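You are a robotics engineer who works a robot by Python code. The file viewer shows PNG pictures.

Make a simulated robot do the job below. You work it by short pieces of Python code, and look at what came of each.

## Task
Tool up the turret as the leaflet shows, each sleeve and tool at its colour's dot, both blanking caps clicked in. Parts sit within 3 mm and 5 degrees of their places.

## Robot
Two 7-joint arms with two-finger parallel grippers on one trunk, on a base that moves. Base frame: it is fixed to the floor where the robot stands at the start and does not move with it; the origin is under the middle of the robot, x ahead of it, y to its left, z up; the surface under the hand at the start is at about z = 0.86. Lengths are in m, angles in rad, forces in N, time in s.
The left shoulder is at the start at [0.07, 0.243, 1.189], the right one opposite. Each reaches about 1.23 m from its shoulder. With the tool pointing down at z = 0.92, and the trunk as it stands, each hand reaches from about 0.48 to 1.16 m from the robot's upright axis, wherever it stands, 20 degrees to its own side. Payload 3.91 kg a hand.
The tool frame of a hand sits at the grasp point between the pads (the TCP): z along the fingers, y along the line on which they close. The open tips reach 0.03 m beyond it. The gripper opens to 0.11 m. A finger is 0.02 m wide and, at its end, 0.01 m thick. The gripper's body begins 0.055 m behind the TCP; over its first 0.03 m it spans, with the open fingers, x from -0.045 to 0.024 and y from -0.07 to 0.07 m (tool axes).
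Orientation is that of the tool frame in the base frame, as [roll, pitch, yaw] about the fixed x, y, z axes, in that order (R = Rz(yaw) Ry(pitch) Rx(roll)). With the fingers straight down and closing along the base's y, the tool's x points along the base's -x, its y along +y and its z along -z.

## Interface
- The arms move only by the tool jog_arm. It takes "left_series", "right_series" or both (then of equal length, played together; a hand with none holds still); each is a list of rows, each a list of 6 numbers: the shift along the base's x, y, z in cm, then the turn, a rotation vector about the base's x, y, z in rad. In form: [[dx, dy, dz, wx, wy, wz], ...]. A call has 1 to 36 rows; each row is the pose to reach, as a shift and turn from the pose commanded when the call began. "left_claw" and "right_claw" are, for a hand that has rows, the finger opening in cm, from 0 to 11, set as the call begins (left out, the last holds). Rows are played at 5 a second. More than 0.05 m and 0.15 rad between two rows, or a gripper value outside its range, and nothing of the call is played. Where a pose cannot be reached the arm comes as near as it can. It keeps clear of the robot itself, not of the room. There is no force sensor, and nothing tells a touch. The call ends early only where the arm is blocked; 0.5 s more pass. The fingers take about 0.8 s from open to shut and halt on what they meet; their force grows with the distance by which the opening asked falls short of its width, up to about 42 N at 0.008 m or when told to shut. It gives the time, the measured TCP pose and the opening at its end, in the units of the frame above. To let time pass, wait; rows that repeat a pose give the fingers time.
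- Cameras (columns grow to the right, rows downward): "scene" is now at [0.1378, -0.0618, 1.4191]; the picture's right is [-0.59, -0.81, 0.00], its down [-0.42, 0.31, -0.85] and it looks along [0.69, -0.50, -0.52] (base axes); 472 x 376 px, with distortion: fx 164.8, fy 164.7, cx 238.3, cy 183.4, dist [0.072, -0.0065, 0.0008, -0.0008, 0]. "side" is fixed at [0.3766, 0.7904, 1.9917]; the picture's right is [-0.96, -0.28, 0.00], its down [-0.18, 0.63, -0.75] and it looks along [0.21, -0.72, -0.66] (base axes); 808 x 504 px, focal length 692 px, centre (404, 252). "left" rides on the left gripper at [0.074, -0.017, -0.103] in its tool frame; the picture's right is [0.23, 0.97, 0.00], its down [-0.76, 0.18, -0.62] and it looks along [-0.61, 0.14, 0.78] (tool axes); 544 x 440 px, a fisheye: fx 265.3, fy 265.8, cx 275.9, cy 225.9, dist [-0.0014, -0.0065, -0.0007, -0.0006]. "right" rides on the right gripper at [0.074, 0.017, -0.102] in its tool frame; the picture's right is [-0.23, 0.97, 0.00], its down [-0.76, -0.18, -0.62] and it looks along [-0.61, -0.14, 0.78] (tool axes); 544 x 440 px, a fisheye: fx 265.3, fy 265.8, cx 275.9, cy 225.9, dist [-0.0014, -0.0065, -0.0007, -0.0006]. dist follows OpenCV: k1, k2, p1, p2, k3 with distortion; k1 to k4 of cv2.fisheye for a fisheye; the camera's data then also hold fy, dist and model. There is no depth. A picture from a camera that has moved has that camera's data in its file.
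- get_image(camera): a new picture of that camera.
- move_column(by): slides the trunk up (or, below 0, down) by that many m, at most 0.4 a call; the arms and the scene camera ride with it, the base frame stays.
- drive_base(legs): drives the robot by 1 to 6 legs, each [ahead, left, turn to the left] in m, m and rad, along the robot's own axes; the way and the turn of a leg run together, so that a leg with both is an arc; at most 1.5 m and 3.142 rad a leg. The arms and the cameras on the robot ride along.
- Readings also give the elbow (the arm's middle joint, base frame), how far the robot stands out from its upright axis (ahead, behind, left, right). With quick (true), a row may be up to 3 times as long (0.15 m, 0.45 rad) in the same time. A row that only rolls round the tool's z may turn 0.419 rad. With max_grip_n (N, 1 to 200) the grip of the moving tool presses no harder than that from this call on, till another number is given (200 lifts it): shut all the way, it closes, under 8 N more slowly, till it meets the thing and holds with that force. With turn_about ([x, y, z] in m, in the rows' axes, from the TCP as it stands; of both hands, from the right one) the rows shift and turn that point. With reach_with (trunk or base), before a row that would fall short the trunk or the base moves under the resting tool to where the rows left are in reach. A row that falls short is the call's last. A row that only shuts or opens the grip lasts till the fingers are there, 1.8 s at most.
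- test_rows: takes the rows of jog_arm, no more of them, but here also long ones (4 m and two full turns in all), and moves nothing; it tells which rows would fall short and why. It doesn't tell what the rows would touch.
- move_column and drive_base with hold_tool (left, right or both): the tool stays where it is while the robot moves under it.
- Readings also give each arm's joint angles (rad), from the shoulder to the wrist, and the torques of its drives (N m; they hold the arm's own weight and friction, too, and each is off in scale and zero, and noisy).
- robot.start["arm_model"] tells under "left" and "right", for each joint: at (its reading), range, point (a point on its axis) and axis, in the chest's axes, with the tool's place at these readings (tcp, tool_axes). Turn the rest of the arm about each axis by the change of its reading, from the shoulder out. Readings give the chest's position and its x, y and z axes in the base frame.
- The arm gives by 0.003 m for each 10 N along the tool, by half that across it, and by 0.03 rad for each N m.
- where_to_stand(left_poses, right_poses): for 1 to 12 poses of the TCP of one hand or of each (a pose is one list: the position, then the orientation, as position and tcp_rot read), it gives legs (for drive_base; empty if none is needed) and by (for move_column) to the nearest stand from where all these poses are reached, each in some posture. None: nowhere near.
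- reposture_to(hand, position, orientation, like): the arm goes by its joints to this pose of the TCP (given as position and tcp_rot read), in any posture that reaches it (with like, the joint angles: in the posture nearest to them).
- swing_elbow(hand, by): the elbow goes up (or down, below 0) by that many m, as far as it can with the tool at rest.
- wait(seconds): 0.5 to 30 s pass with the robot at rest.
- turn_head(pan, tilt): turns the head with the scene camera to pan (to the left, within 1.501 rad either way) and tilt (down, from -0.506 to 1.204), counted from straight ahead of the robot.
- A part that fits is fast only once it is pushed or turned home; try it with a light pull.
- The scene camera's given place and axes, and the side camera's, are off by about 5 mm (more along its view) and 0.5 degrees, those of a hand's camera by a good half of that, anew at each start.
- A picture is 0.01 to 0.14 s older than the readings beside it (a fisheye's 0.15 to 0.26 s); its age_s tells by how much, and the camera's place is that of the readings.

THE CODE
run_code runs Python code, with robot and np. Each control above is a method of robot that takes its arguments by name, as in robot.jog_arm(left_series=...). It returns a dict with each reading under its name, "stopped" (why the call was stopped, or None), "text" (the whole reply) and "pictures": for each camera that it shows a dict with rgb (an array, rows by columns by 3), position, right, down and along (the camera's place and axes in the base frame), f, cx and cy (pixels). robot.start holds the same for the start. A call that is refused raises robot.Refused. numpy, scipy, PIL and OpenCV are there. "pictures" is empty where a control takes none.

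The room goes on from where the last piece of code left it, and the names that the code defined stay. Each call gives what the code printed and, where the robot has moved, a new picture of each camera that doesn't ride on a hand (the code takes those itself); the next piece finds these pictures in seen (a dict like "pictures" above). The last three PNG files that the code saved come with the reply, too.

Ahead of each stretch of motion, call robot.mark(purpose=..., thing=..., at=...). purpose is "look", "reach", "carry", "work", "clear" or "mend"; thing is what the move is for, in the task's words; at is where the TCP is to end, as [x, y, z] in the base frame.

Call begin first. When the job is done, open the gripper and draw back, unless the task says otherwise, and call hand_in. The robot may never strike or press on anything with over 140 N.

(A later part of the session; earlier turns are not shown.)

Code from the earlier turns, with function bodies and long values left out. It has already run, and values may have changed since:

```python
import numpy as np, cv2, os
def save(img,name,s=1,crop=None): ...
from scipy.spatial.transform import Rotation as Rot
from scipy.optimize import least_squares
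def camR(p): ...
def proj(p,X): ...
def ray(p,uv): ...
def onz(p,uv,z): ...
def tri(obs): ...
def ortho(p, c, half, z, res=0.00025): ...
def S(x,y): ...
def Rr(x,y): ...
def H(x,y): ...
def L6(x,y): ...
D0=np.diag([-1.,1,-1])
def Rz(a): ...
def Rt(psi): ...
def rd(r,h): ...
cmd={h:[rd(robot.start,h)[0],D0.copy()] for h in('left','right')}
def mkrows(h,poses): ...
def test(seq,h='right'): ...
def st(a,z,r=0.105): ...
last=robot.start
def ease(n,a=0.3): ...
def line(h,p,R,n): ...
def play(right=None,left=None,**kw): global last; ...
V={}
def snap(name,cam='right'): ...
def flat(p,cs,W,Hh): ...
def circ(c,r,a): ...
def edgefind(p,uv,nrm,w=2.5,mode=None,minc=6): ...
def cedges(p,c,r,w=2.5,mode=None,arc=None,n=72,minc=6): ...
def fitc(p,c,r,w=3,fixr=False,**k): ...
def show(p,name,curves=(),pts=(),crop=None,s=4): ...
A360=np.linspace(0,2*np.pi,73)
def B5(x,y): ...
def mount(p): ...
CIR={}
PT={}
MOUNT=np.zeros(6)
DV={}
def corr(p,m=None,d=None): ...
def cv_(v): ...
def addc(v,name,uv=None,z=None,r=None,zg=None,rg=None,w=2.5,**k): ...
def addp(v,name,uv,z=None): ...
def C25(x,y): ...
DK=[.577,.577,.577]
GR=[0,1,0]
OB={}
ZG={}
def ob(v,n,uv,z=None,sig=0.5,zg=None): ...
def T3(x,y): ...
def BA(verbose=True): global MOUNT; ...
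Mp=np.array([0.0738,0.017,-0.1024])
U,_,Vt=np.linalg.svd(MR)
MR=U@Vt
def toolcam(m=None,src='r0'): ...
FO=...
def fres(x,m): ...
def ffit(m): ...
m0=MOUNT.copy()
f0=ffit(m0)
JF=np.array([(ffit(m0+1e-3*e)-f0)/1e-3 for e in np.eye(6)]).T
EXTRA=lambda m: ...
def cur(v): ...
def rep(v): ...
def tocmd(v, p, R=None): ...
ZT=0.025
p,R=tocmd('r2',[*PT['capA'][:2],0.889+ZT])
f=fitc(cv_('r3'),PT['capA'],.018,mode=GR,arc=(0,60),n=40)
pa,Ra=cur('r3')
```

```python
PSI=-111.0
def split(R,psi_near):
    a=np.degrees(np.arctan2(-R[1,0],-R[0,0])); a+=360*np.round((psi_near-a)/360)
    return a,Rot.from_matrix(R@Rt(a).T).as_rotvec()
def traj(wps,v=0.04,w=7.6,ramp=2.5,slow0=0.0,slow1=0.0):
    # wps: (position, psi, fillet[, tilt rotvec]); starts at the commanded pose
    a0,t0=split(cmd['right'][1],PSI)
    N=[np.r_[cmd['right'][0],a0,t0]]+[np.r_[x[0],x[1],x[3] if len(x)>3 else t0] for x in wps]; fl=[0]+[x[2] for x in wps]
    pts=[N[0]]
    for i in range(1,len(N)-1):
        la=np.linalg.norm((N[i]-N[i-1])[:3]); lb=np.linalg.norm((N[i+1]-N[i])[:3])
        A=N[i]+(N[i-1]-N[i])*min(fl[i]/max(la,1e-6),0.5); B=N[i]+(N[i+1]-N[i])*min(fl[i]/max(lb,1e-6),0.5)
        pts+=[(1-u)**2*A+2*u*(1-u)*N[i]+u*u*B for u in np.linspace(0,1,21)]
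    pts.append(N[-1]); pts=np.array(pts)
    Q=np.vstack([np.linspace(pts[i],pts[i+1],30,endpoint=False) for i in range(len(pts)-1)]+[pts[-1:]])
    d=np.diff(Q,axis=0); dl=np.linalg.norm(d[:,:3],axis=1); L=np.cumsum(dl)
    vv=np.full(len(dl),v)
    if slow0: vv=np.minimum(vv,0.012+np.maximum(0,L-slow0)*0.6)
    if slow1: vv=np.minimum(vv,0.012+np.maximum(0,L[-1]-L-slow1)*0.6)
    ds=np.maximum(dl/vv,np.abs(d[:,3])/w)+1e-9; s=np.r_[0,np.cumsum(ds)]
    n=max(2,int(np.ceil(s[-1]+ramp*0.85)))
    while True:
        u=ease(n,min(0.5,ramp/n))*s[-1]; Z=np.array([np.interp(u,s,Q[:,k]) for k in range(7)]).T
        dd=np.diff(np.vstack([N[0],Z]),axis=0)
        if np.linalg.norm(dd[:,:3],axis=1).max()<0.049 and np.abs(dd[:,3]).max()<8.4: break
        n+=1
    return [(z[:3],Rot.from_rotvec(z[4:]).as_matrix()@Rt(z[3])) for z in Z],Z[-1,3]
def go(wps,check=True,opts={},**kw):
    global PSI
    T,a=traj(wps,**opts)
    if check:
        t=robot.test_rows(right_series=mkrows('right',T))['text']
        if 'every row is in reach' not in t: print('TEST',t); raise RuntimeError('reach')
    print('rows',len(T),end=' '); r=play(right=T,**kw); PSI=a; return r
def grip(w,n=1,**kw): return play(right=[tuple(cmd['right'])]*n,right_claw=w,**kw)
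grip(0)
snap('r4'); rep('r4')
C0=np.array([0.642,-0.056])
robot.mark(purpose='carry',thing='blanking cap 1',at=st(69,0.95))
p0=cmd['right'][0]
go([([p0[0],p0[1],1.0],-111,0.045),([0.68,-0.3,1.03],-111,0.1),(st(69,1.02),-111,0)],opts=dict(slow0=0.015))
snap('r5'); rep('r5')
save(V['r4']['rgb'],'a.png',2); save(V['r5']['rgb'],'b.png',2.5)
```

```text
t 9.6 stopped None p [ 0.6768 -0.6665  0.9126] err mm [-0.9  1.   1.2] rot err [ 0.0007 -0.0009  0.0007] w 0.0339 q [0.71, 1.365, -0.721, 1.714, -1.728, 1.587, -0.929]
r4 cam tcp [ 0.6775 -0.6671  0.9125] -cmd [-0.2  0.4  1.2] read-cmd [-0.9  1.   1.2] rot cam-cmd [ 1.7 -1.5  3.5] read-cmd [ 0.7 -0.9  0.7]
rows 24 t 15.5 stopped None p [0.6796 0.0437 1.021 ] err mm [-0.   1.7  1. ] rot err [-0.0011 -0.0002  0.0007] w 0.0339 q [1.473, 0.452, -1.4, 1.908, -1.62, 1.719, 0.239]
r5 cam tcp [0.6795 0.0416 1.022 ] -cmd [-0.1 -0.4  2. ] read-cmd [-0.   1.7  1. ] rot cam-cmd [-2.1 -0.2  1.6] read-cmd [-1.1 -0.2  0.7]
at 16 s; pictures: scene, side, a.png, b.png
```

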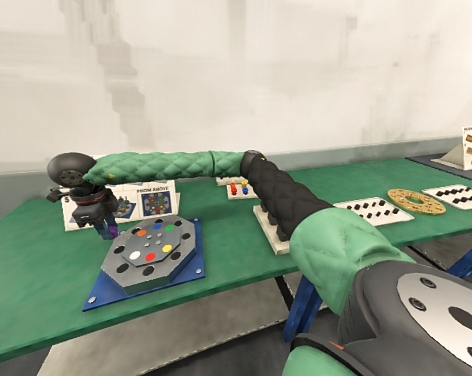

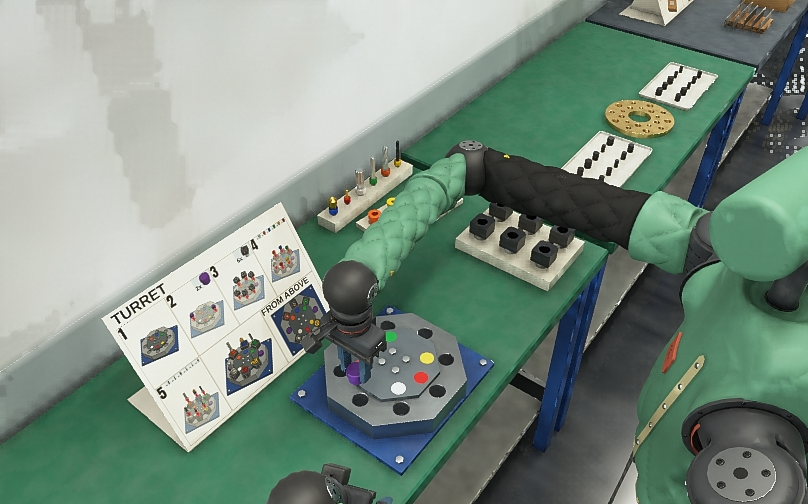

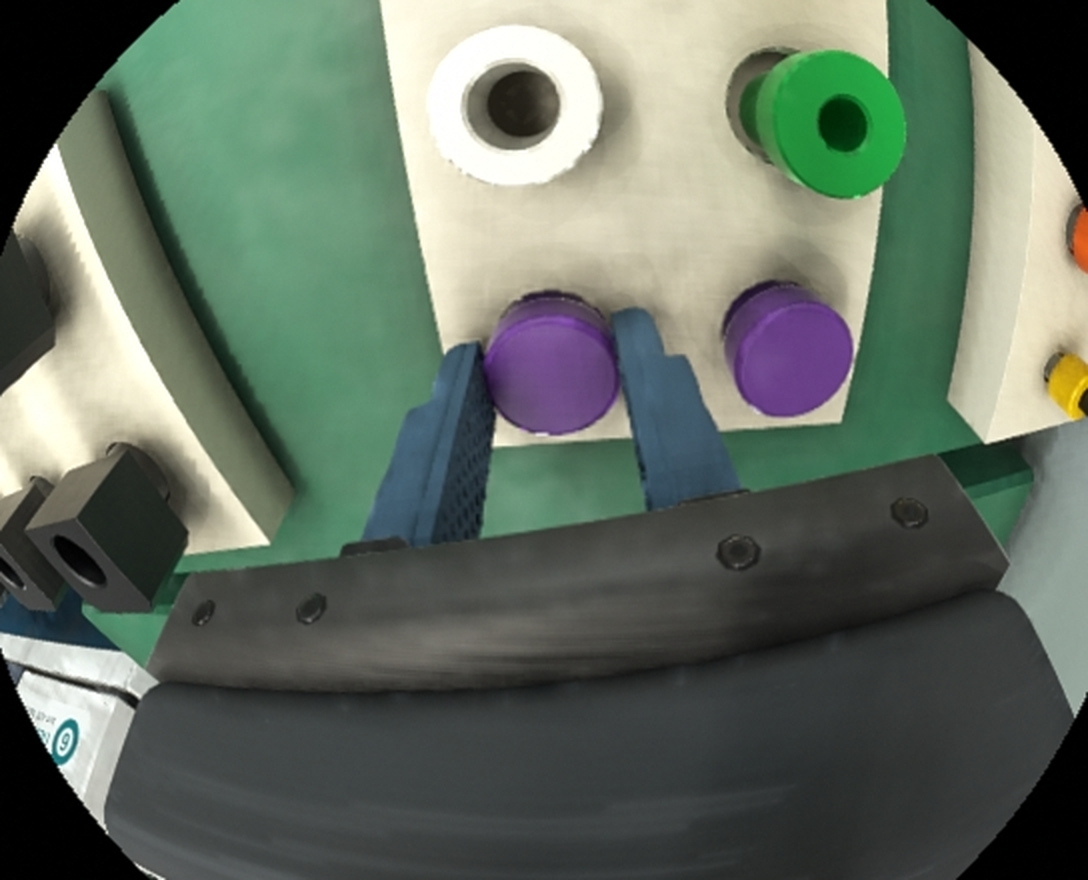

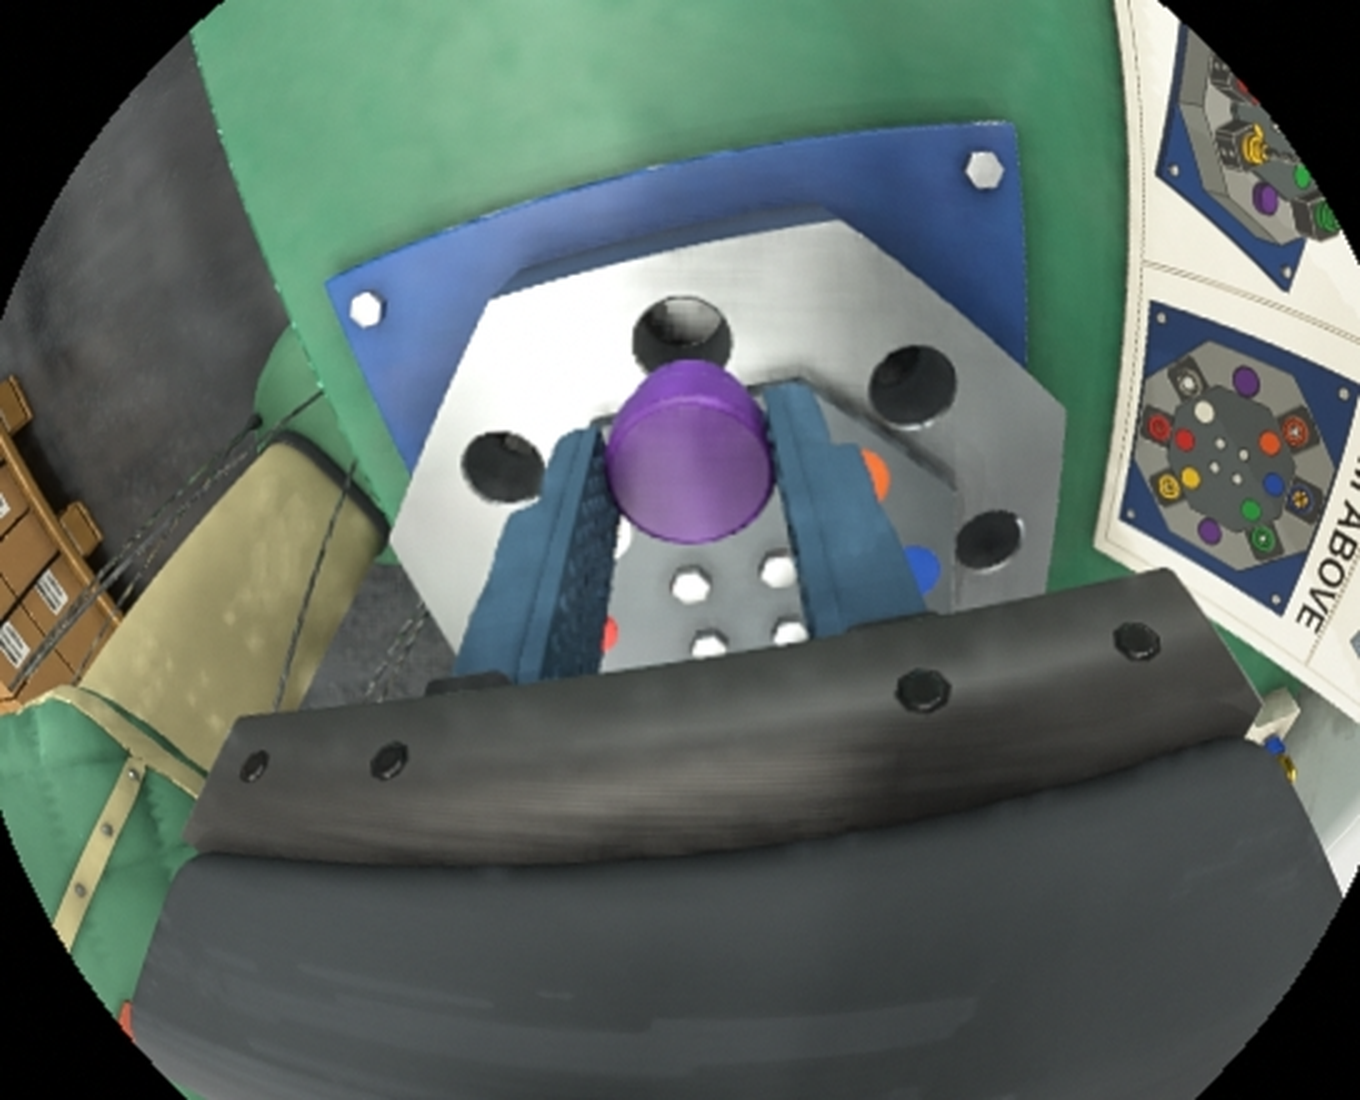

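```python
def flatf(p,cs,N=900,m=80):
    d=ray(p,cs)@camR(p).T; n=(d[:,:2]/d[:,2:]).astype(np.float32)
    Hm=cv2.getPerspectiveTransform(np.float32([[m,m],[N+m,m],[N+m,N+m],[m,N+m]]),n)
    U,W=np.meshgrid(np.arange(N+2*m),np.arange(N+2*m)); q=np.c_[U.ravel(),W.ravel(),np.ones(U.size)]@Hm.T; q=q/q[:,2:]
    uv=proj(p,q@camR(p)+p['position']).astype(np.float32)
    return cv2.remap(p['rgb'],uv[:,0].reshape(U.shape),uv[:,1].reshape(U.shape),cv2.INTER_CUBIC)
save(flatf(V['r5'],[C25(1372,392),C25(1281,617),C25(1118,518),C25(1151,299)]),'a.png')
save(V['r5']['rgb'],'b.png',5,(150,70,440,270))
save(snap('l2','left')['rgb'],'c.png',6,(190,120,380,240))
```

```text
at 16 s; pictures: a.png, b.png, c.png
```

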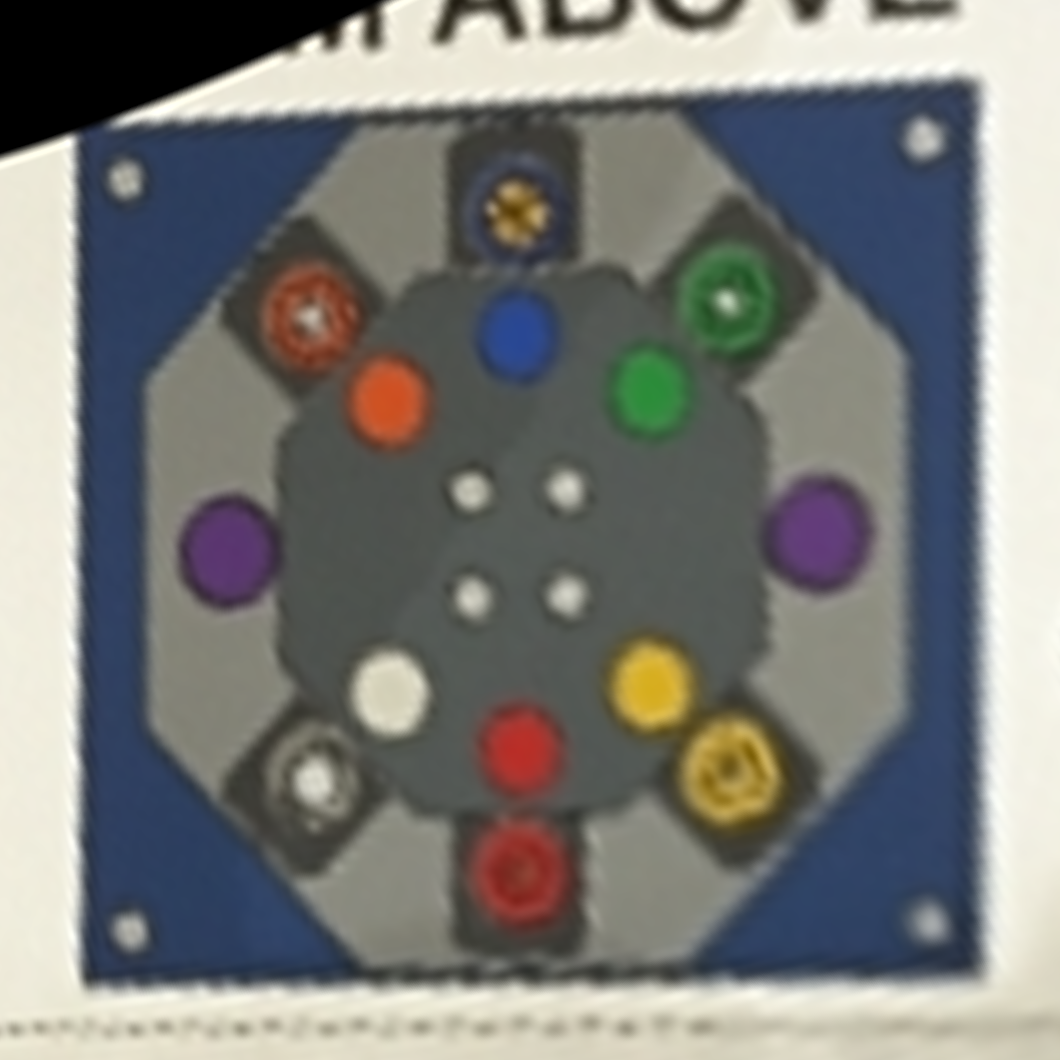

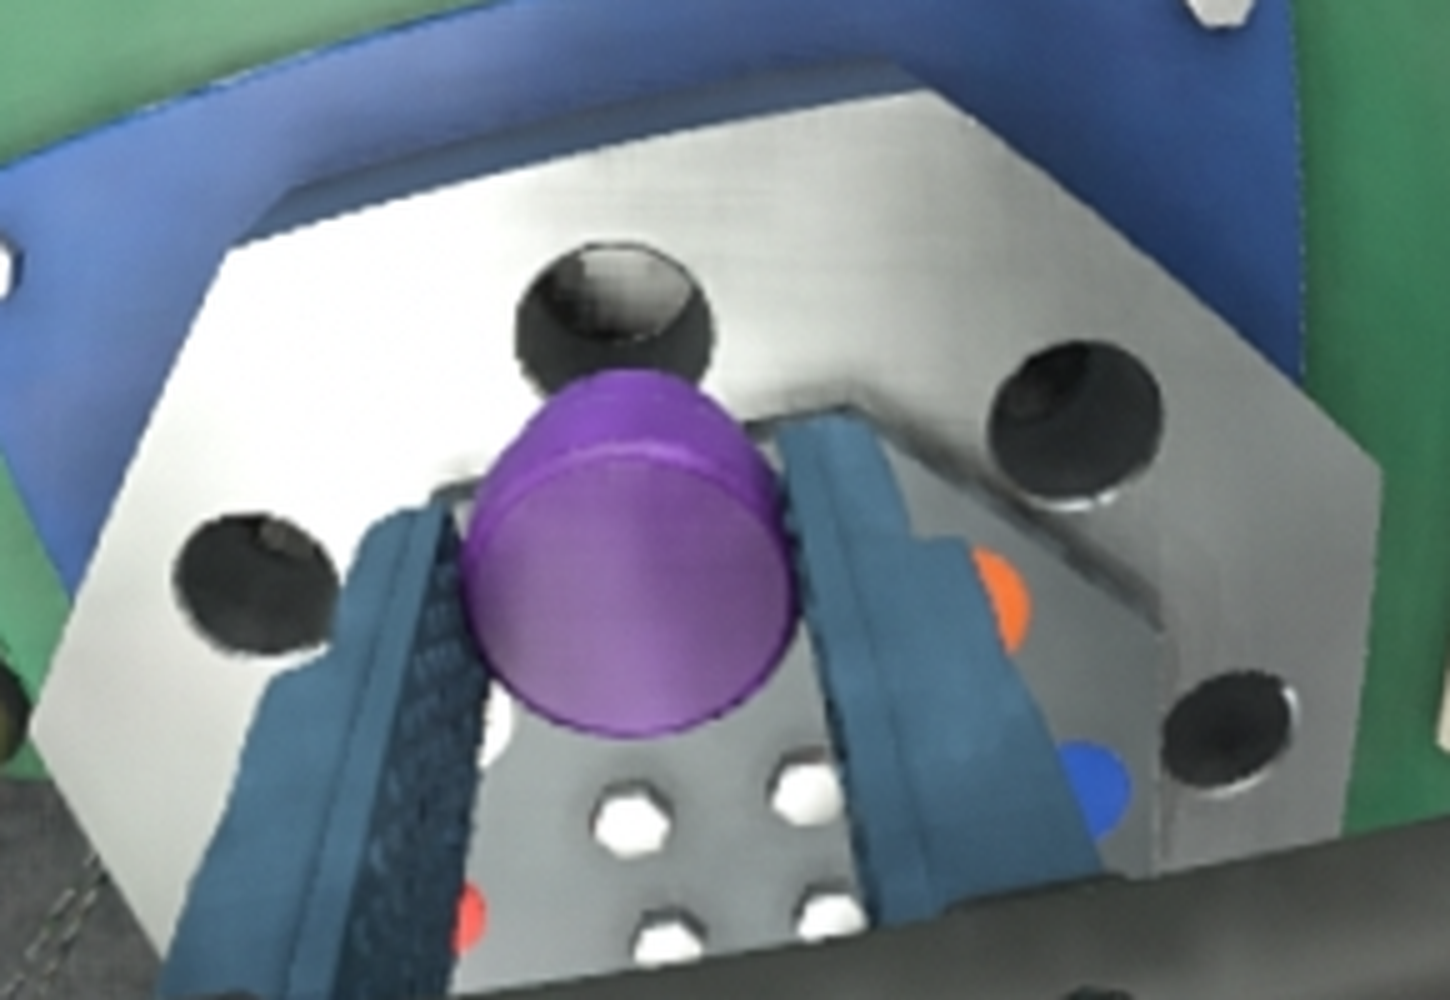

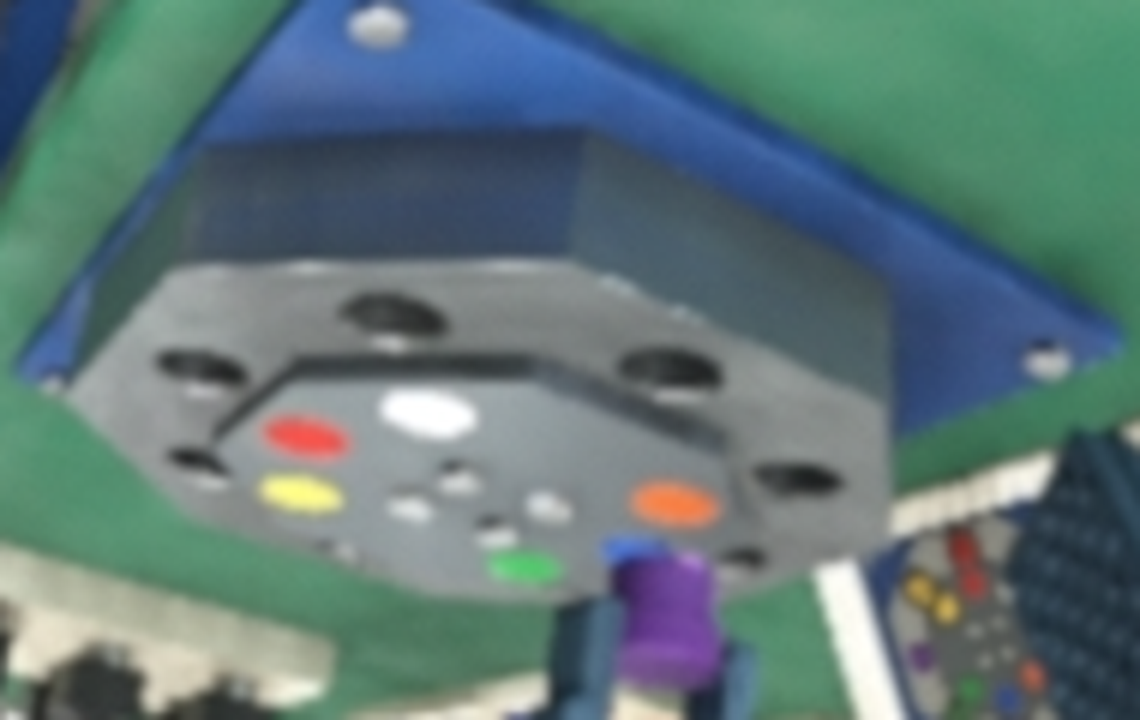

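```python
OFF=np.array([-0.0009,0.0005,0.0016])
def fuse(p,free=True):
    if 'raw' not in p: p['raw']=(p['position'].copy(),camR(p).T.copy())
    pc,Rc=p['raw']; U,_,Vt=np.linalg.svd(Rc); R1=U@Vt@MR.T; p1=pc-R1@Mp; p2,R2=p['tcp']
    R=Rot.from_matrix([R1,R2]).mean().as_matrix(); t=(p1+p2)/2; p['moff']=t-p['cmd'][0]
    if free: t=0.55*t+0.45*(p['cmd'][0]+OFF)
    p['position']=t+R@Mp; p['right'],p['down'],p['along']=(R@MR).T
for v in V:
    if v[0]=='r': fuse(V[v],v!='r0')
def snapr(name,free=True,n=3):
    p=snap(name); ims=[p['rgb'].astype(float)]+[robot.get_image(camera='right')['pictures']['right']['rgb'].astype(float) for i in range(n-1)]
    p['rgb']=np.round(np.mean(ims,0)).astype(np.uint8); fuse(p,free); DV.pop(name,None)
    print(name,'meas-cmd',np.round(p['moff']*1e3,1),'rot',np.round(Rot.from_matrix(cur(name)[1]@p['cmd'][1].T).as_rotvec()*1e3,1)); return p
SIGP,SIGR=0.0005,0.0012
TUR=np.array([0.642,-0.056,-21.,0.105,0.136]) # centre, angle of blue, bore radius, outer apothem
STN={'blue':0,'orange':1,'capF':2,'white':3,'red':4,'yellow':5,'capN':6,'green':7}
def tmodel(T):
    d={}
    for n,i in STN.items():
        a=np.radians(T[2]+45*i); d['b_'+n]=T[:2]+T[3]*np.array([np.cos(a),np.sin(a)])
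        a+=np.pi/8; d['o%d'%i]=T[:2]+T[4]/np.cos(np.pi/8)*np.array([np.cos(a),np.sin(a)])
    return d
def BA(verbose=True,only=None):
    global MOUNT,TUR
    vs=sorted({v for v,n in OB}); ns=sorted({n for v,n in OB}); gs=sorted({ZG[n] for n in ns})
    x0=np.r_[MOUNT,np.concatenate([DV.get(v,np.zeros(6)) for v in vs]),np.concatenate([PT[n] for n in ns]),[np.mean([PT[n][2] for n in ns if ZG[n]==g]) for g in gs],TUR*[1,1,.01,1,1]]
    iv=6; ip=iv+6*len(vs); ig=ip+3*len(ns); it=ig+len(gs); gi=np.array([gs.index(ZG[n]) for n in ns])
    byv={v:[(ns.index(n),*OB[(vv,n)]) for vv,n in OB if vv==v] for v in vs}
    byv={v:(np.array([a[0] for a in l]),np.array([a[1] for a in l]),np.array([a[2] for a in l])) for v,l in byv.items()}
    tn=[n for n in tmodel(TUR) if n in ns]; ti=[ns.index(n) for n in tn]
    def fv(x,i):
        v=vs[i]; I,uv,sg=byv[v]; return proj(corr(V[v],x[:6],x[iv+6*i:iv+6*i+6]),x[ip:ig].reshape(-1,3)[I])-uv
    def rob(e): return np.sign(e)*np.sqrt(8*(np.sqrt(1+e*e/4)-1))
    def f(x):
        X=x[ip:ig].reshape(-1,3); out=[rob(fv(x,i)/byv[v][2][:,None]).ravel() for i,v in enumerate(vs)]
        tm=tmodel(x[it:]/[1,1,.01,1,1])
        out+=[x[:3]/0.003,x[3:6]/0.005,(x[iv:ip].reshape(-1,6)/([SIGP]*3+[SIGR]*3)).ravel(),(X[:,2]-x[ig:it][gi])/0.0002,(x[ig:]-x0[ig:])/0.05,EXTRA(x[:6]),
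              np.ravel([(X[j,:2]-tm[n])/(0.00008 if n[0]=='b' else 0.0002) for n,j in zip(tn,ti)])]
        return np.concatenate(out)
    s=least_squares(f,x0,x_scale=1e-3,ftol=1e-5,max_nfev=15); x=s.x; MOUNT=x[:6].copy(); TUR=x[it:]/[1,1,.01,1,1]
    for i,v in enumerate(vs): DV[v]=x[iv+6*i:iv+6*i+6].copy()
    for i,n in enumerate(ns): PT[n]=x[ip+3*i:ip+3*i+3].copy()
    sd=np.sqrt(np.diag(np.linalg.inv(s.jac.T@s.jac)))
    for i,v in enumerate(vs):
        if verbose and(only is None or v in only):
            e=fv(x,i); I,uv,sg=byv[v]; print(v,'n',len(I),'rms %.2f'%np.sqrt((e**2).mean()),'dv',np.round(DV[v]*1e3,1),[(ns[j],np.round(q,1).tolist()) for j,q,s_ in zip(I,e,sg) if np.abs(q).max()>2.5*s_])
    print('mount',np.round(MOUNT*1e3,2),'cost',round(2*s.cost,1),'dof',len(s.fun)-len(x),'fingers',np.round(ffit(MOUNT)*1e3,1))
    print('z',{g:round(float(z),4) for g,z in zip(gs,x[ig:it])},'TUR',TUR)
    if 'face' in gs:
        zf=x[ig+gs.index('face')]
        for n,xy in tmodel(TUR).items(): PT[n]=np.r_[xy,zf]; ZG[n]='face'
RAD={}
def obc(v,n,uv=None,z=None,r=None,zg=None,sig=0.25,w=2.5,mode=DK,pr=True,**k):
    p=cv_(v); z=PT[n][2] if n in PT else z; r=r or RAD[n]
    c=onz(p,uv,z)[0] if uv is not None else PT[n]
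    f=fitc(p,c,r,w=w,mode=mode,**k)
    if f is None: print('no fit',v,n); return
    RAD.setdefault(n,f['r'])
    if n not in PT: PT[n]=f['c'].copy(); ZG[n]=zg or n
    OB[(v,n)]=(proj(p,f['c'])[0],sig); EDG.setdefault(v,{})[n]=f['e']
    if pr: print(v,n,f['c'],'d',np.round((f['c']-PT[n])[:2]*1e3,1),'r %.2f rms %.2f n %d'%(f['r']*1e3,f['rms'],f['n']))
    return f
EDG={}
for n in CIR: RAD[n]=CIR[n]['r']
def Q5(x,y): return np.array([150+(x+.5)/5-.5,70+(y+.5)/5-.5])
obc('r5','b_capF',Q5(614,330),.922,.016,'face'); obc('r5','b_orange',Q5(1076,424),.922,.016,'face'); obc('r5','b_white',Q5(258,585),.922,.016,'face'); obc('r5','b_blue',Q5(1230,731),.922,.016,'face',sig=.5)
for n,uv in{'o0':(1383,466),'o1':(931,88),'o2':(229,249),'o3':(28,731)}.items(): ob('r5',n,Q5(*uv),.922,zg='face')
for n,uv in{'b_capN':(1029,204),'b_green':(1022,278),'b_blue':(1046,321)}.items(): ob('r0',n,H(*uv),.922,sig=1.0,zg='face')
for v in('r3',):
    obc(v,'s_white',r=.009); obc(v,'s_green',r=.006); obc(v,'hFR',r=.013,sig=.4); obc(v,'capA',r=.018,mode=GR,arc=(0,80),sig=.4)
ob('r3','sr1',C25(583,558));ob('r3','sr2',C25(1049,525));ob('r3','tr1',C25(1231,552));ob('r3','hr1',C25(339,676))
BA()
show(V['r5'],'a.png',pts=list(EDG['r5'].values()),crop=(150,70,440,270),s=5)
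def held(v,zt,r,arc=(0,60),mode=GR,c0=(0,0),w=3,**k):
    # a level circle held at depth zt on the tool's z; gives its centre in the tool frame
    q=dict(toolcam()); q['rgb']=V[v]['rgb']
    q['position']=D0@q['position']
    for kk in('right','down','along'): q[kk]=D0@q[kk]
    f=fitc(q,[-c0[0],c0[1],-zt],r,w=w,mode=mode,arc=arc,**k); f['t']=D0@f['c']; f['q']=q; return f
for v in('r3','r4','r5'):
    for zt in(.0145,.0155,.0165):
        f=held(v,zt,.0177,n=40); print(v,f['t'],f['r'],f['rms'])
```

```text
r5 b_capF [0.676  0.0428 0.922 ] d [0. 0.] r 15.82 rms 0.15 n 52
r5 b_orange [ 0.7336 -0.0116  0.922 ] d [0. 0.] r 15.24 rms 0.22 n 47
r5 b_white [0.5967 0.0413 0.922 ] d [0. 0.] r 15.46 rms 0.20 n 50
r5 b_blue [ 0.7346 -0.0899  0.922 ] d [0. 0.] r 14.63 rms 0.15 n 52
r3 s_white [ 0.7074 -0.6076  0.907 ] d [-0.1  0.2] r 8.86 rms 0.06 n 72
r3 s_green [ 0.7646 -0.6423  0.9071] d [-1.4  1. ] r 6.08 rms 0.12 n 68
no fit r3 hFR
r3 capA [ 0.6764 -0.6661  0.8977] d [0.5 1.5] r 17.48 rms 0.10 n 72
r0 n 21 rms 0.33 dv [-0.3  0.1  0.3  0.2  0.2  0.8] []
r1 n 11 rms 0.13 dv [ 0.2 -0.2 -1.1 -0.1  0.3 -0.6] []
r2 n 12 rms 0.19 dv [-0.4 -0.1 -0.1  0.3 -0.3 -0.6] []
r3 n 7 rms 0.15 dv [ 0.6  0.1  0.9 -0.  -0.   0.4] []
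r5 n 8 rms 0.27 dv [-0.   0.  -0.  -0.3 -0.2 -0. ] []
mount [ 0.39  5.3   4.2   1.65 -1.11  2.14] cost 51.0 dof 84 fingers [ 0.8  9.3  0.1 25.1  0.6]
z {'cap': 0.8957, 'face': 0.9206, 'hr': 0.8934, 'ht': 0.9394, 'sl': 0.9048, 'sr': 0.8765, 'tr': 0.8928} TUR [  0.6382  -0.0548 -21.2672   0.1044   0.1347]
r3 [ 0.0013 -0.0001  0.0145] 0.017339037855244672 0.10819801062940275
r3 [ 0.0007 -0.0002  0.0155] 0.017488294284095568 0.10932737689793688
r3 [ 0.0002 -0.0003  0.0165] 0.017636670458201192 0.1102809233029068
r4 [-0.0004 -0.0001  0.0145] 0.017496045473806596 0.08860298147118952
r4 [-0.001  -0.0002  0.0155] 0.017649945894228945 0.08956709867699662
r4 [-0.0016 -0.0003  0.0165] 0.017800035997854124 0.09024583602121385
r5 [-0.0005 -0.0002  0.0145] 0.017447642196896915 0.10553648990186626
r5 [-0.0011 -0.0003  0.0155] 0.017596634643104816 0.10646197061196636
r5 [-0.0017 -0.0004  0.0165] 0.01774643994764136 0.10741956208470736
at 16 s; pictures: a.png
```

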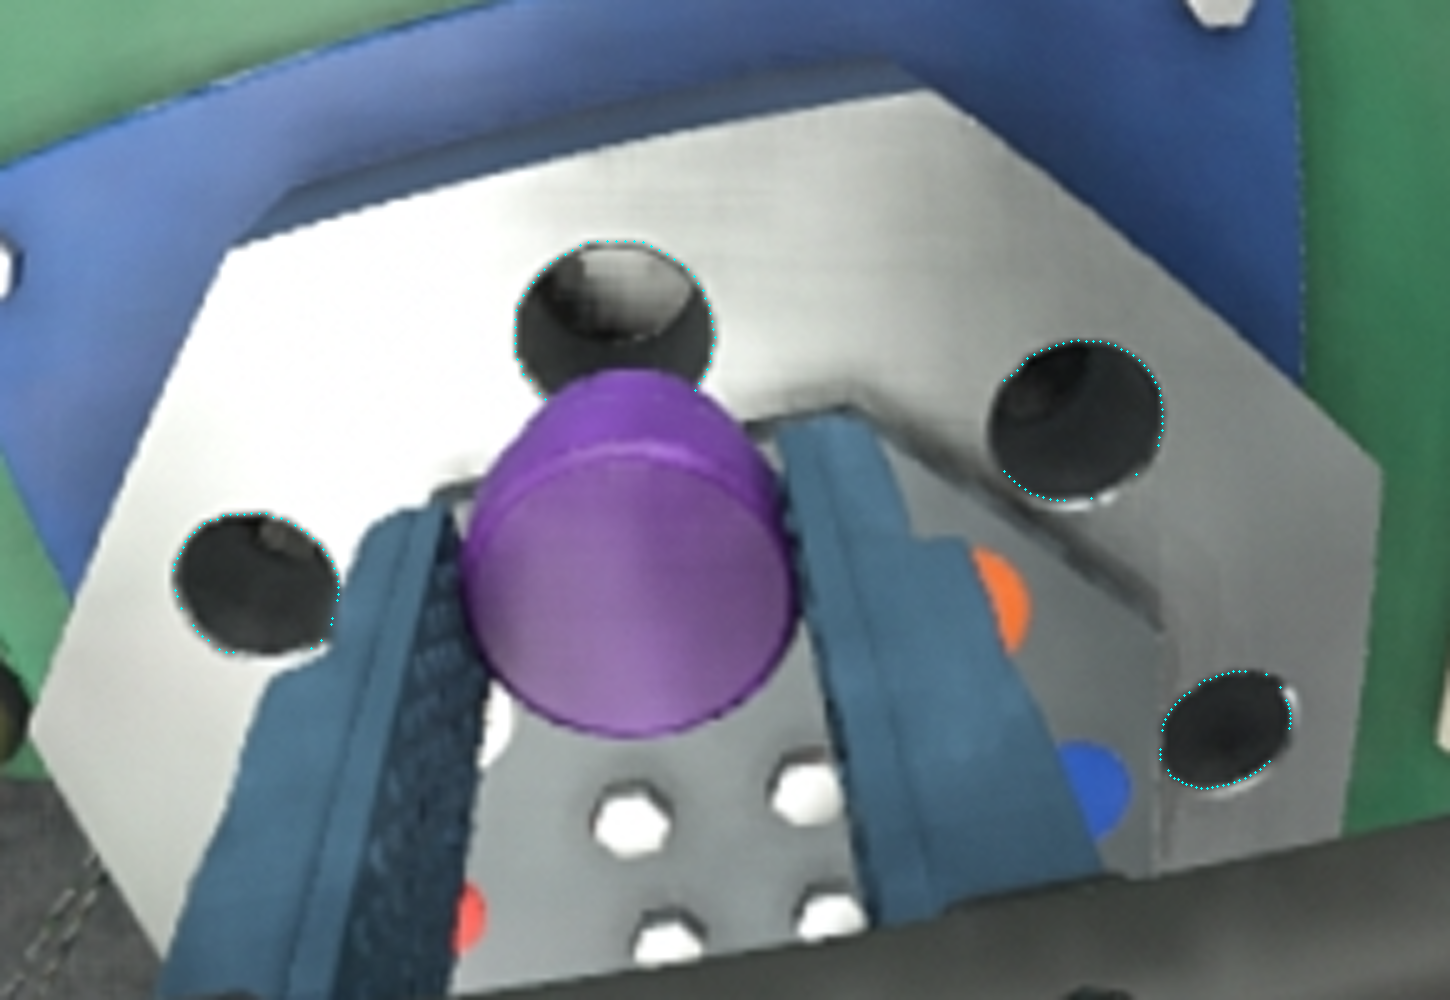

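```python
def aim(v,target,off,psi):
    # command that puts the tool-frame point off on target with the tool upright at psi
    R=Rt(psi); p,Rc=tocmd(v,np.array(target)-R@np.array(off),R); return p,Rc
def wp(pR,fil=0,near=None):
    a,t=split(pR[1],PSI if near is None else near); return (pR[0],a,fil,t)
b=PT['b_capF']; print(b)
go([wp(aim('r5',b+[0,0,0.008],[-0.0013,-0.0003,0.050],-111))],opts=dict(v=0.02))
snapr('r6'); snap('l3','left')
save(V['r6']['rgb'],'a.png',5,(130,60,440,270)); save(V['l3']['rgb'],'c.png',8,(240,140,360,240))
```

```text
[0.676  0.0425 0.9206]
rows 5 t 17.0 stopped None p [0.6767 0.0449 0.9774] err mm [-0.5  1.9  0.3] rot err [-0.0034 -0.0015  0.0019] w 0.0339 q [1.429, 0.454, -1.433, 1.915, -1.674, 1.682, 0.239]
r6 meas-cmd [-0.5  0.8  1.1] rot [-2.9 -1.1  2.3]
at 17 s; pictures: scene, side, a.png, c.png
```

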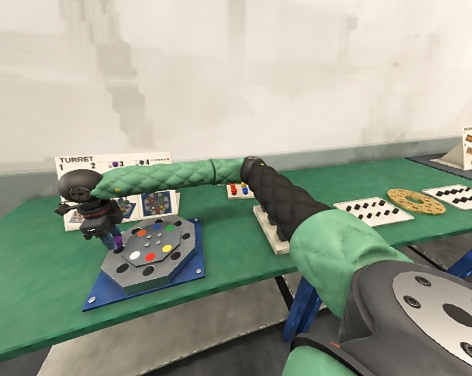

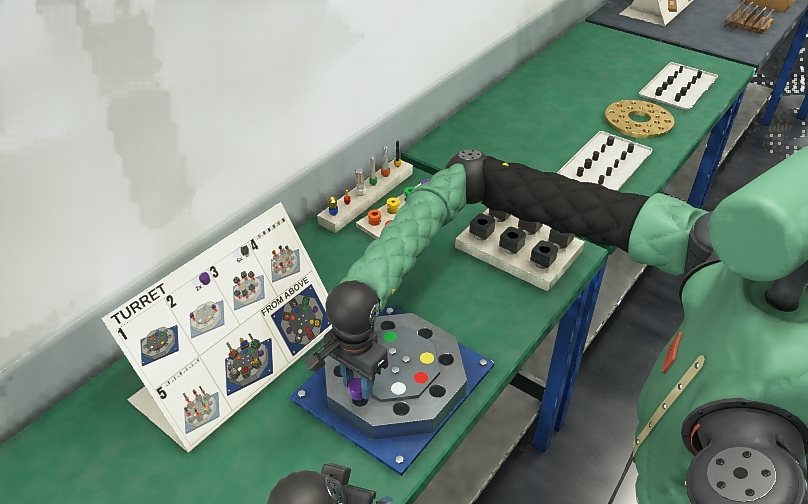

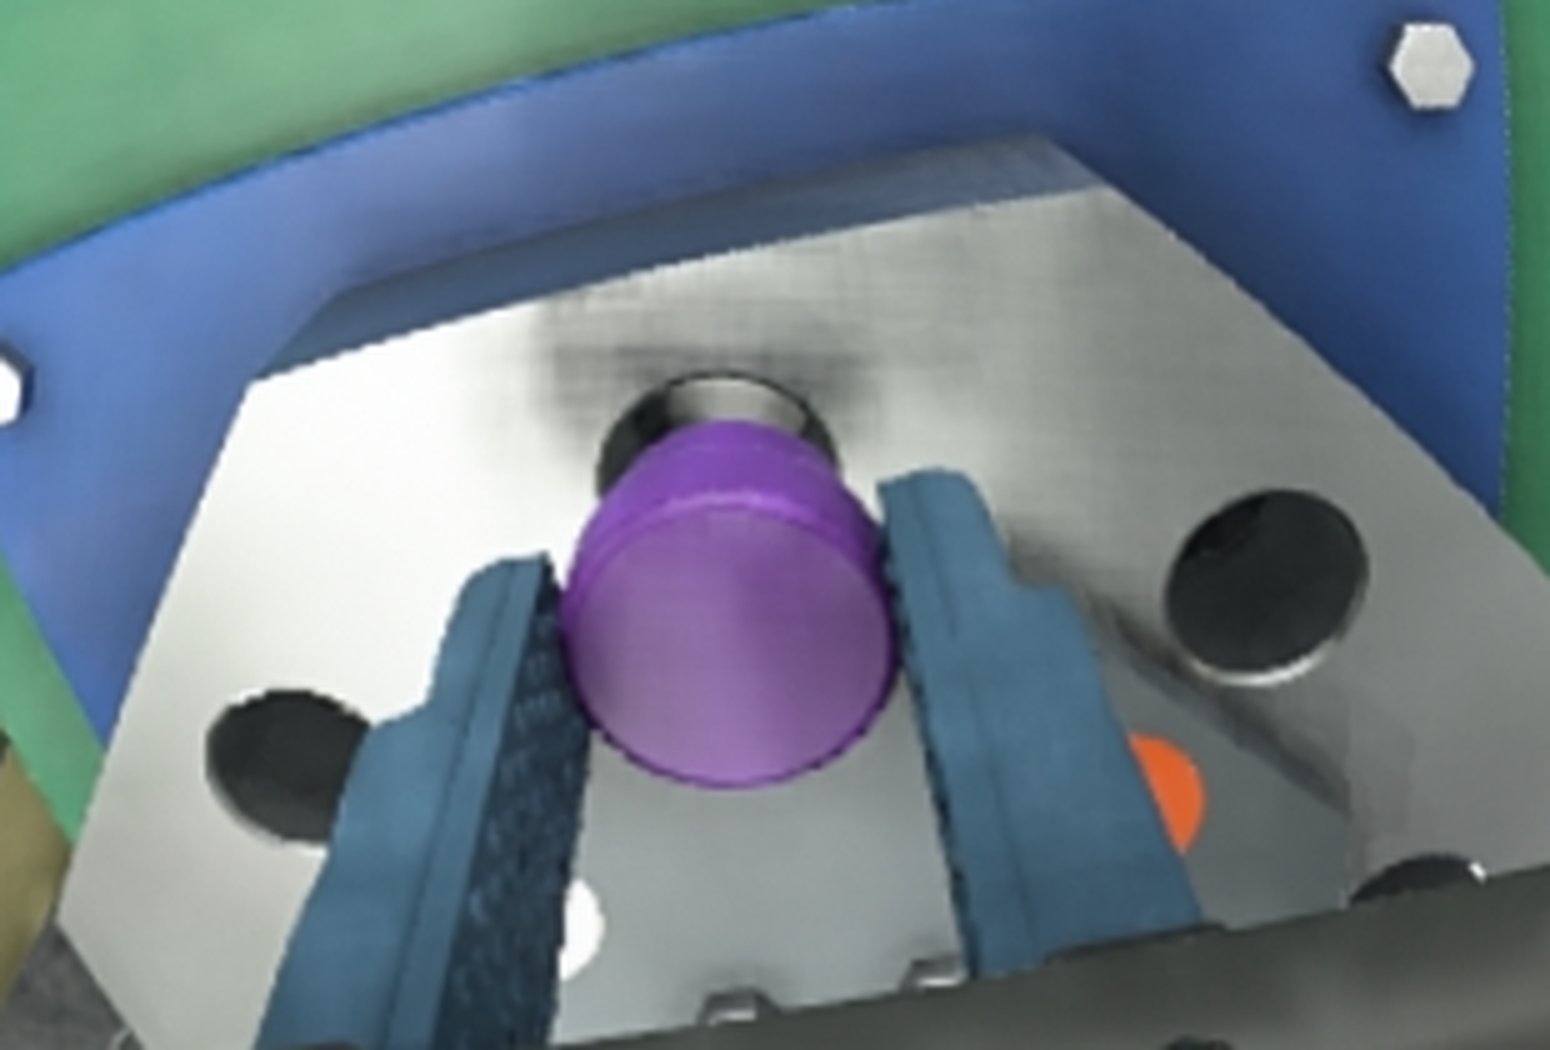

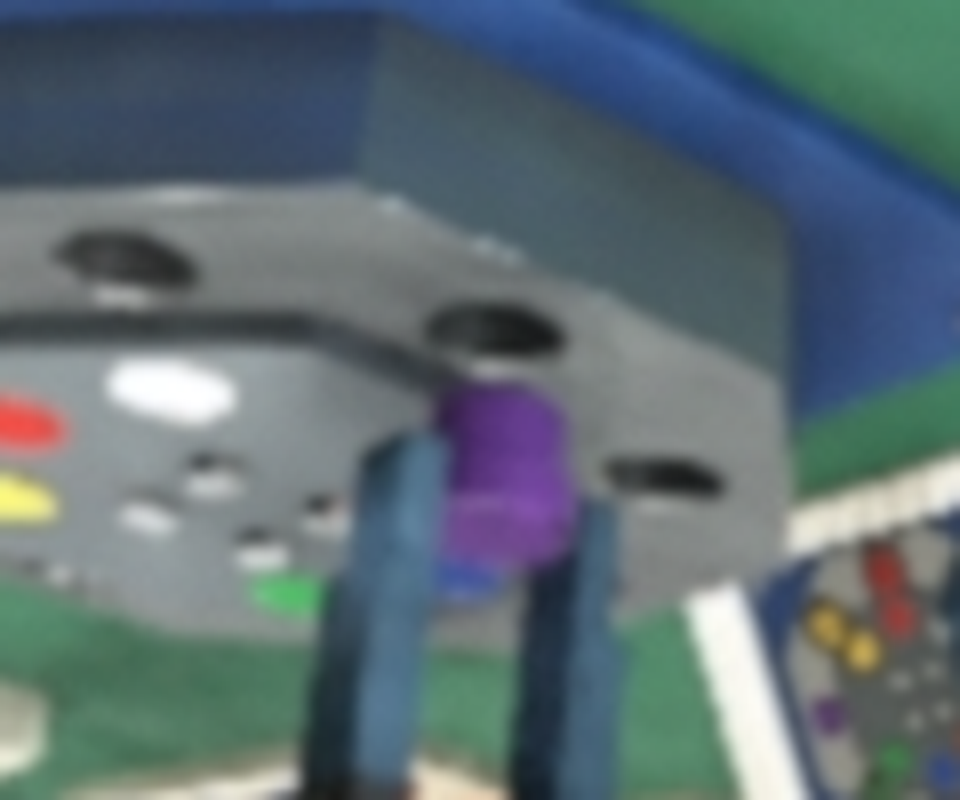

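```python
def Q6(x,y): return np.array([130+(x+.5)/5-.5,60+(y+.5)/5-.5])
obc('r6','b_capF',arc=(180,80),r=.0158,sig=.4); obc('r6','b_orange',sig=.4); obc('r6','b_white',sig=.4)
for n,uv in{'o1':(1110,185),'o2':(247,383),'o3':(55,922)}.items(): ob('r6',n,Q6(*uv))
def blob(v,uv,rad=9):
    im=V[v]['rgb'].astype(float); x,y=int(round(uv[0])),int(round(uv[1])); s=im[y-rad:y+rad+1,x-rad:x+rad+1,0]
    t=(np.percentile(s,90)+np.percentile(s,15))/2; m=np.clip((s-t)/(np.percentile(s,90)-t)*1.5+.5,0,1); Y,X=np.mgrid[-rad:rad+1,-rad:rad+1]; m*=(X*X+Y*Y<=rad*rad)
    return np.array([x+(m*X).sum()/m.sum(),y+(m*Y).sum()/m.sum()])
ob('r5','bolt1',blob('r5',C25(984,170),11),.885,sig=.3,zg='bolt'); ob('r6','bolt1',blob('r6',Q6(1430,66),12),sig=.3)
ob('r5','bolt2',blob('r5',C25(366,308),11),.885,sig=.3,zg='bolt'); ob('r6','bolt2',blob('r6',proj(cv_('r6'),PT['bolt2'])[0],12),sig=.3)
BA()
f=held('r6',.016,.0177,n=40); print(f['t'],f['r'])
pa,Ra=cur('r6'); print('bore in tool',Ra.T@(PT['b_capF']-pa))
c=np.array([1.3e-3,-0.3e-3,0])
show(f['q'],'a.png',curves=[circ(c-[0,0,z],r,A360) for z,r in((.016,.0177),(.026,.0177),(.040,.0145))],crop=(230,120,330,230),s=10)
save(V['r6']['rgb'],'b.png',10,(230,120,330,230))
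```

```text
r6 b_capF [0.6751 0.0442 0.9206] d [-0.9  1.7] r 15.82 rms 0.12 n 62
r6 b_orange [ 0.7322 -0.0103  0.9206] d [-1.5  2.5] r 15.01 rms 0.15 n 50
r6 b_white [0.5957 0.0432 0.9206] d [-0.5  2.4] r 14.87 rms 0.27 n 38
r0 n 21 rms 0.33 dv [-0.3  0.1  0.2  0.1  0.2  0.8] []
r1 n 11 rms 0.13 dv [ 0.2 -0.2 -1.1 -0.2  0.3 -0.6] []
r2 n 12 rms 0.19 dv [-0.4 -0.1 -0.1  0.3 -0.3 -0.6] []
r3 n 7 rms 0.15 dv [ 0.6  0.1  0.9 -0.  -0.   0.4] []
r5 n 10 rms 0.27 dv [-0.5  0.6 -0.2  0.4  0.1 -0.2] []
r6 n 8 rms 0.36 dv [ 0.5 -0.6  0.3 -0.7 -0.4  0.2] []
mount [ 0.31  5.26  4.19  1.68 -0.54  1.3 ] cost 69.0 dof 100 fingers [ 0.8  9.3  0.1 25.1  0.6]
z {'bolt': 0.8812, 'cap': 0.8957, 'face': 0.9199, 'hr': 0.8934, 'ht': 0.9394, 'sl': 0.9048, 'sr': 0.8765, 'tr': 0.8927} TUR [  0.6375  -0.0543 -21.1851   0.1046   0.1349]
[-0.0014 -0.0004  0.016 ] 0.017684876942918874
bore in tool [-0.0004 -0.0018  0.0587]
at 17 s; pictures: a.png, b.png
```

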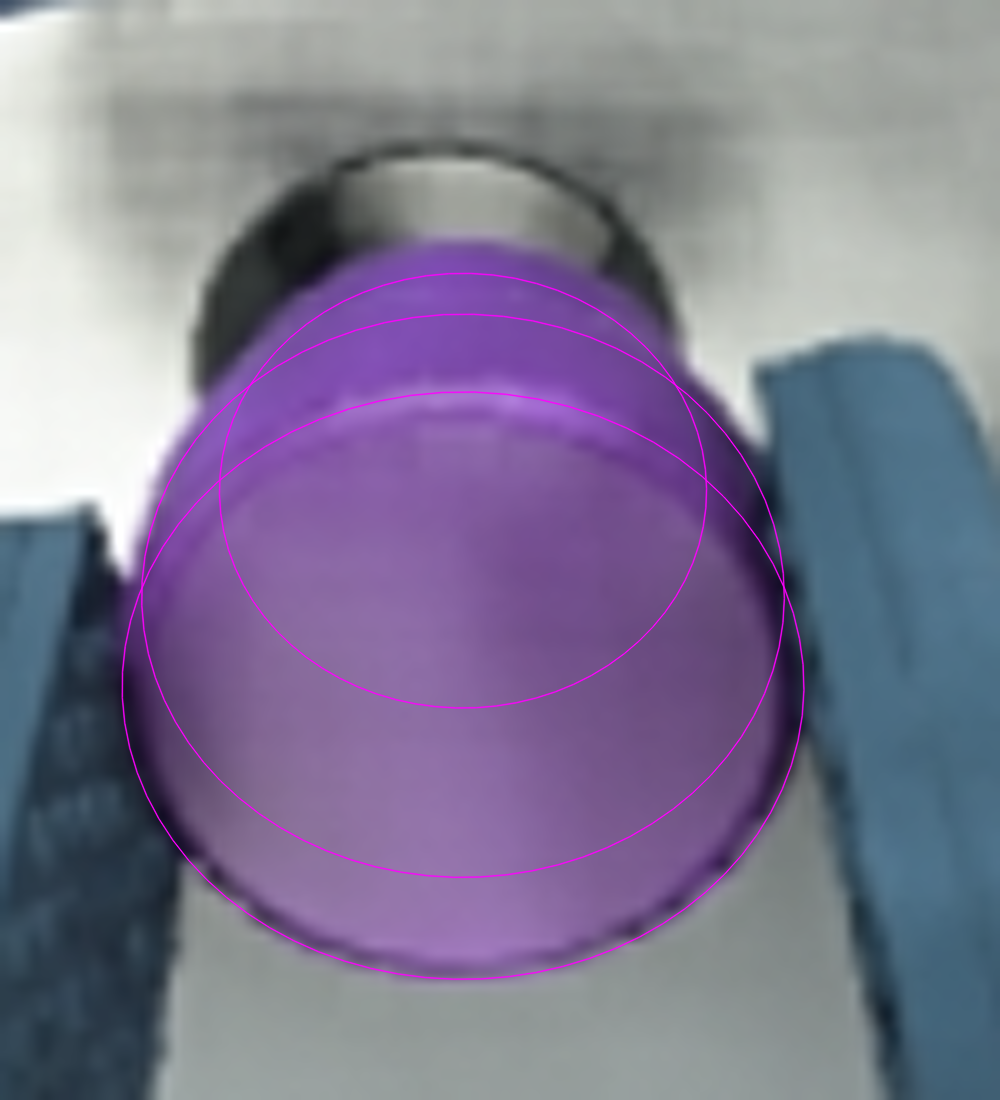

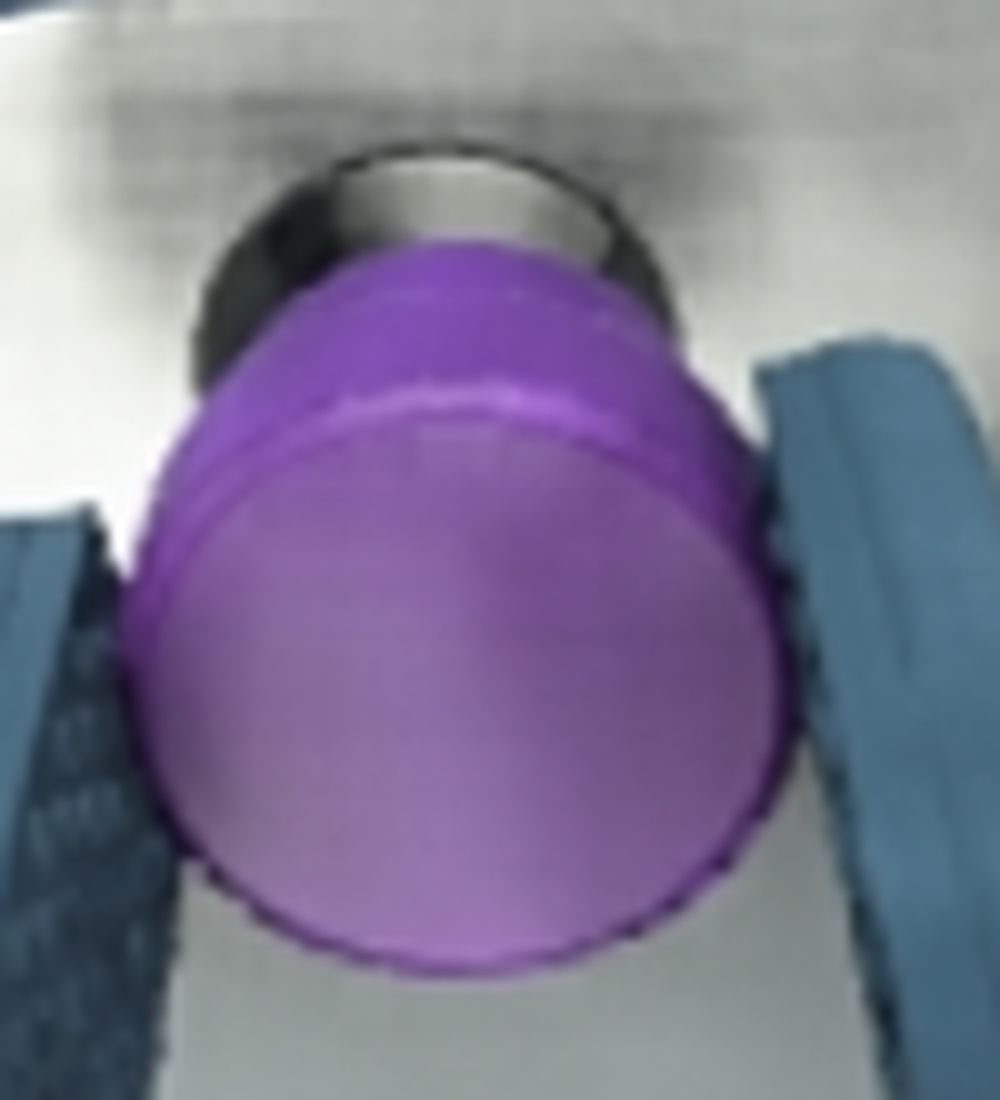

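```python
b=PT['b_capF']; offc=[-0.0013,-0.0003,0.045]
go([wp(aim('r6',b+[0,0,0.004],offc,-111),0.003),wp(aim('r6',b+[0,0,-0.008],offc,-111))],opts=dict(v=0.007,ramp=1.5))
print(last['right_joint torques'])
snapr('r7',False); snap('l4','left')
save(V['r7']['rgb'],'a.png',5,(130,60,440,270)); save(V['l4']['rgb'],'c.png',8,(240,140,360,240))
```

```text
rows 5 t 18.1 stopped None p [0.6754 0.0457 0.9601] err mm [-0.8  1.3  4.8] rot err [-0.0033 -0.0033  0.0032] w 0.0339 q [1.41, 0.454, -1.447, 1.913, -1.698, 1.665, 0.237]
[43.03, 1.28, 13.06, -0.82, -0.44, -0.75, -0.19]
r7 meas-cmd [-0.6  0.   5.2] rot [-3.9 -3.5  3.4]
at 18 s; pictures: scene, side, a.png, c.png
```

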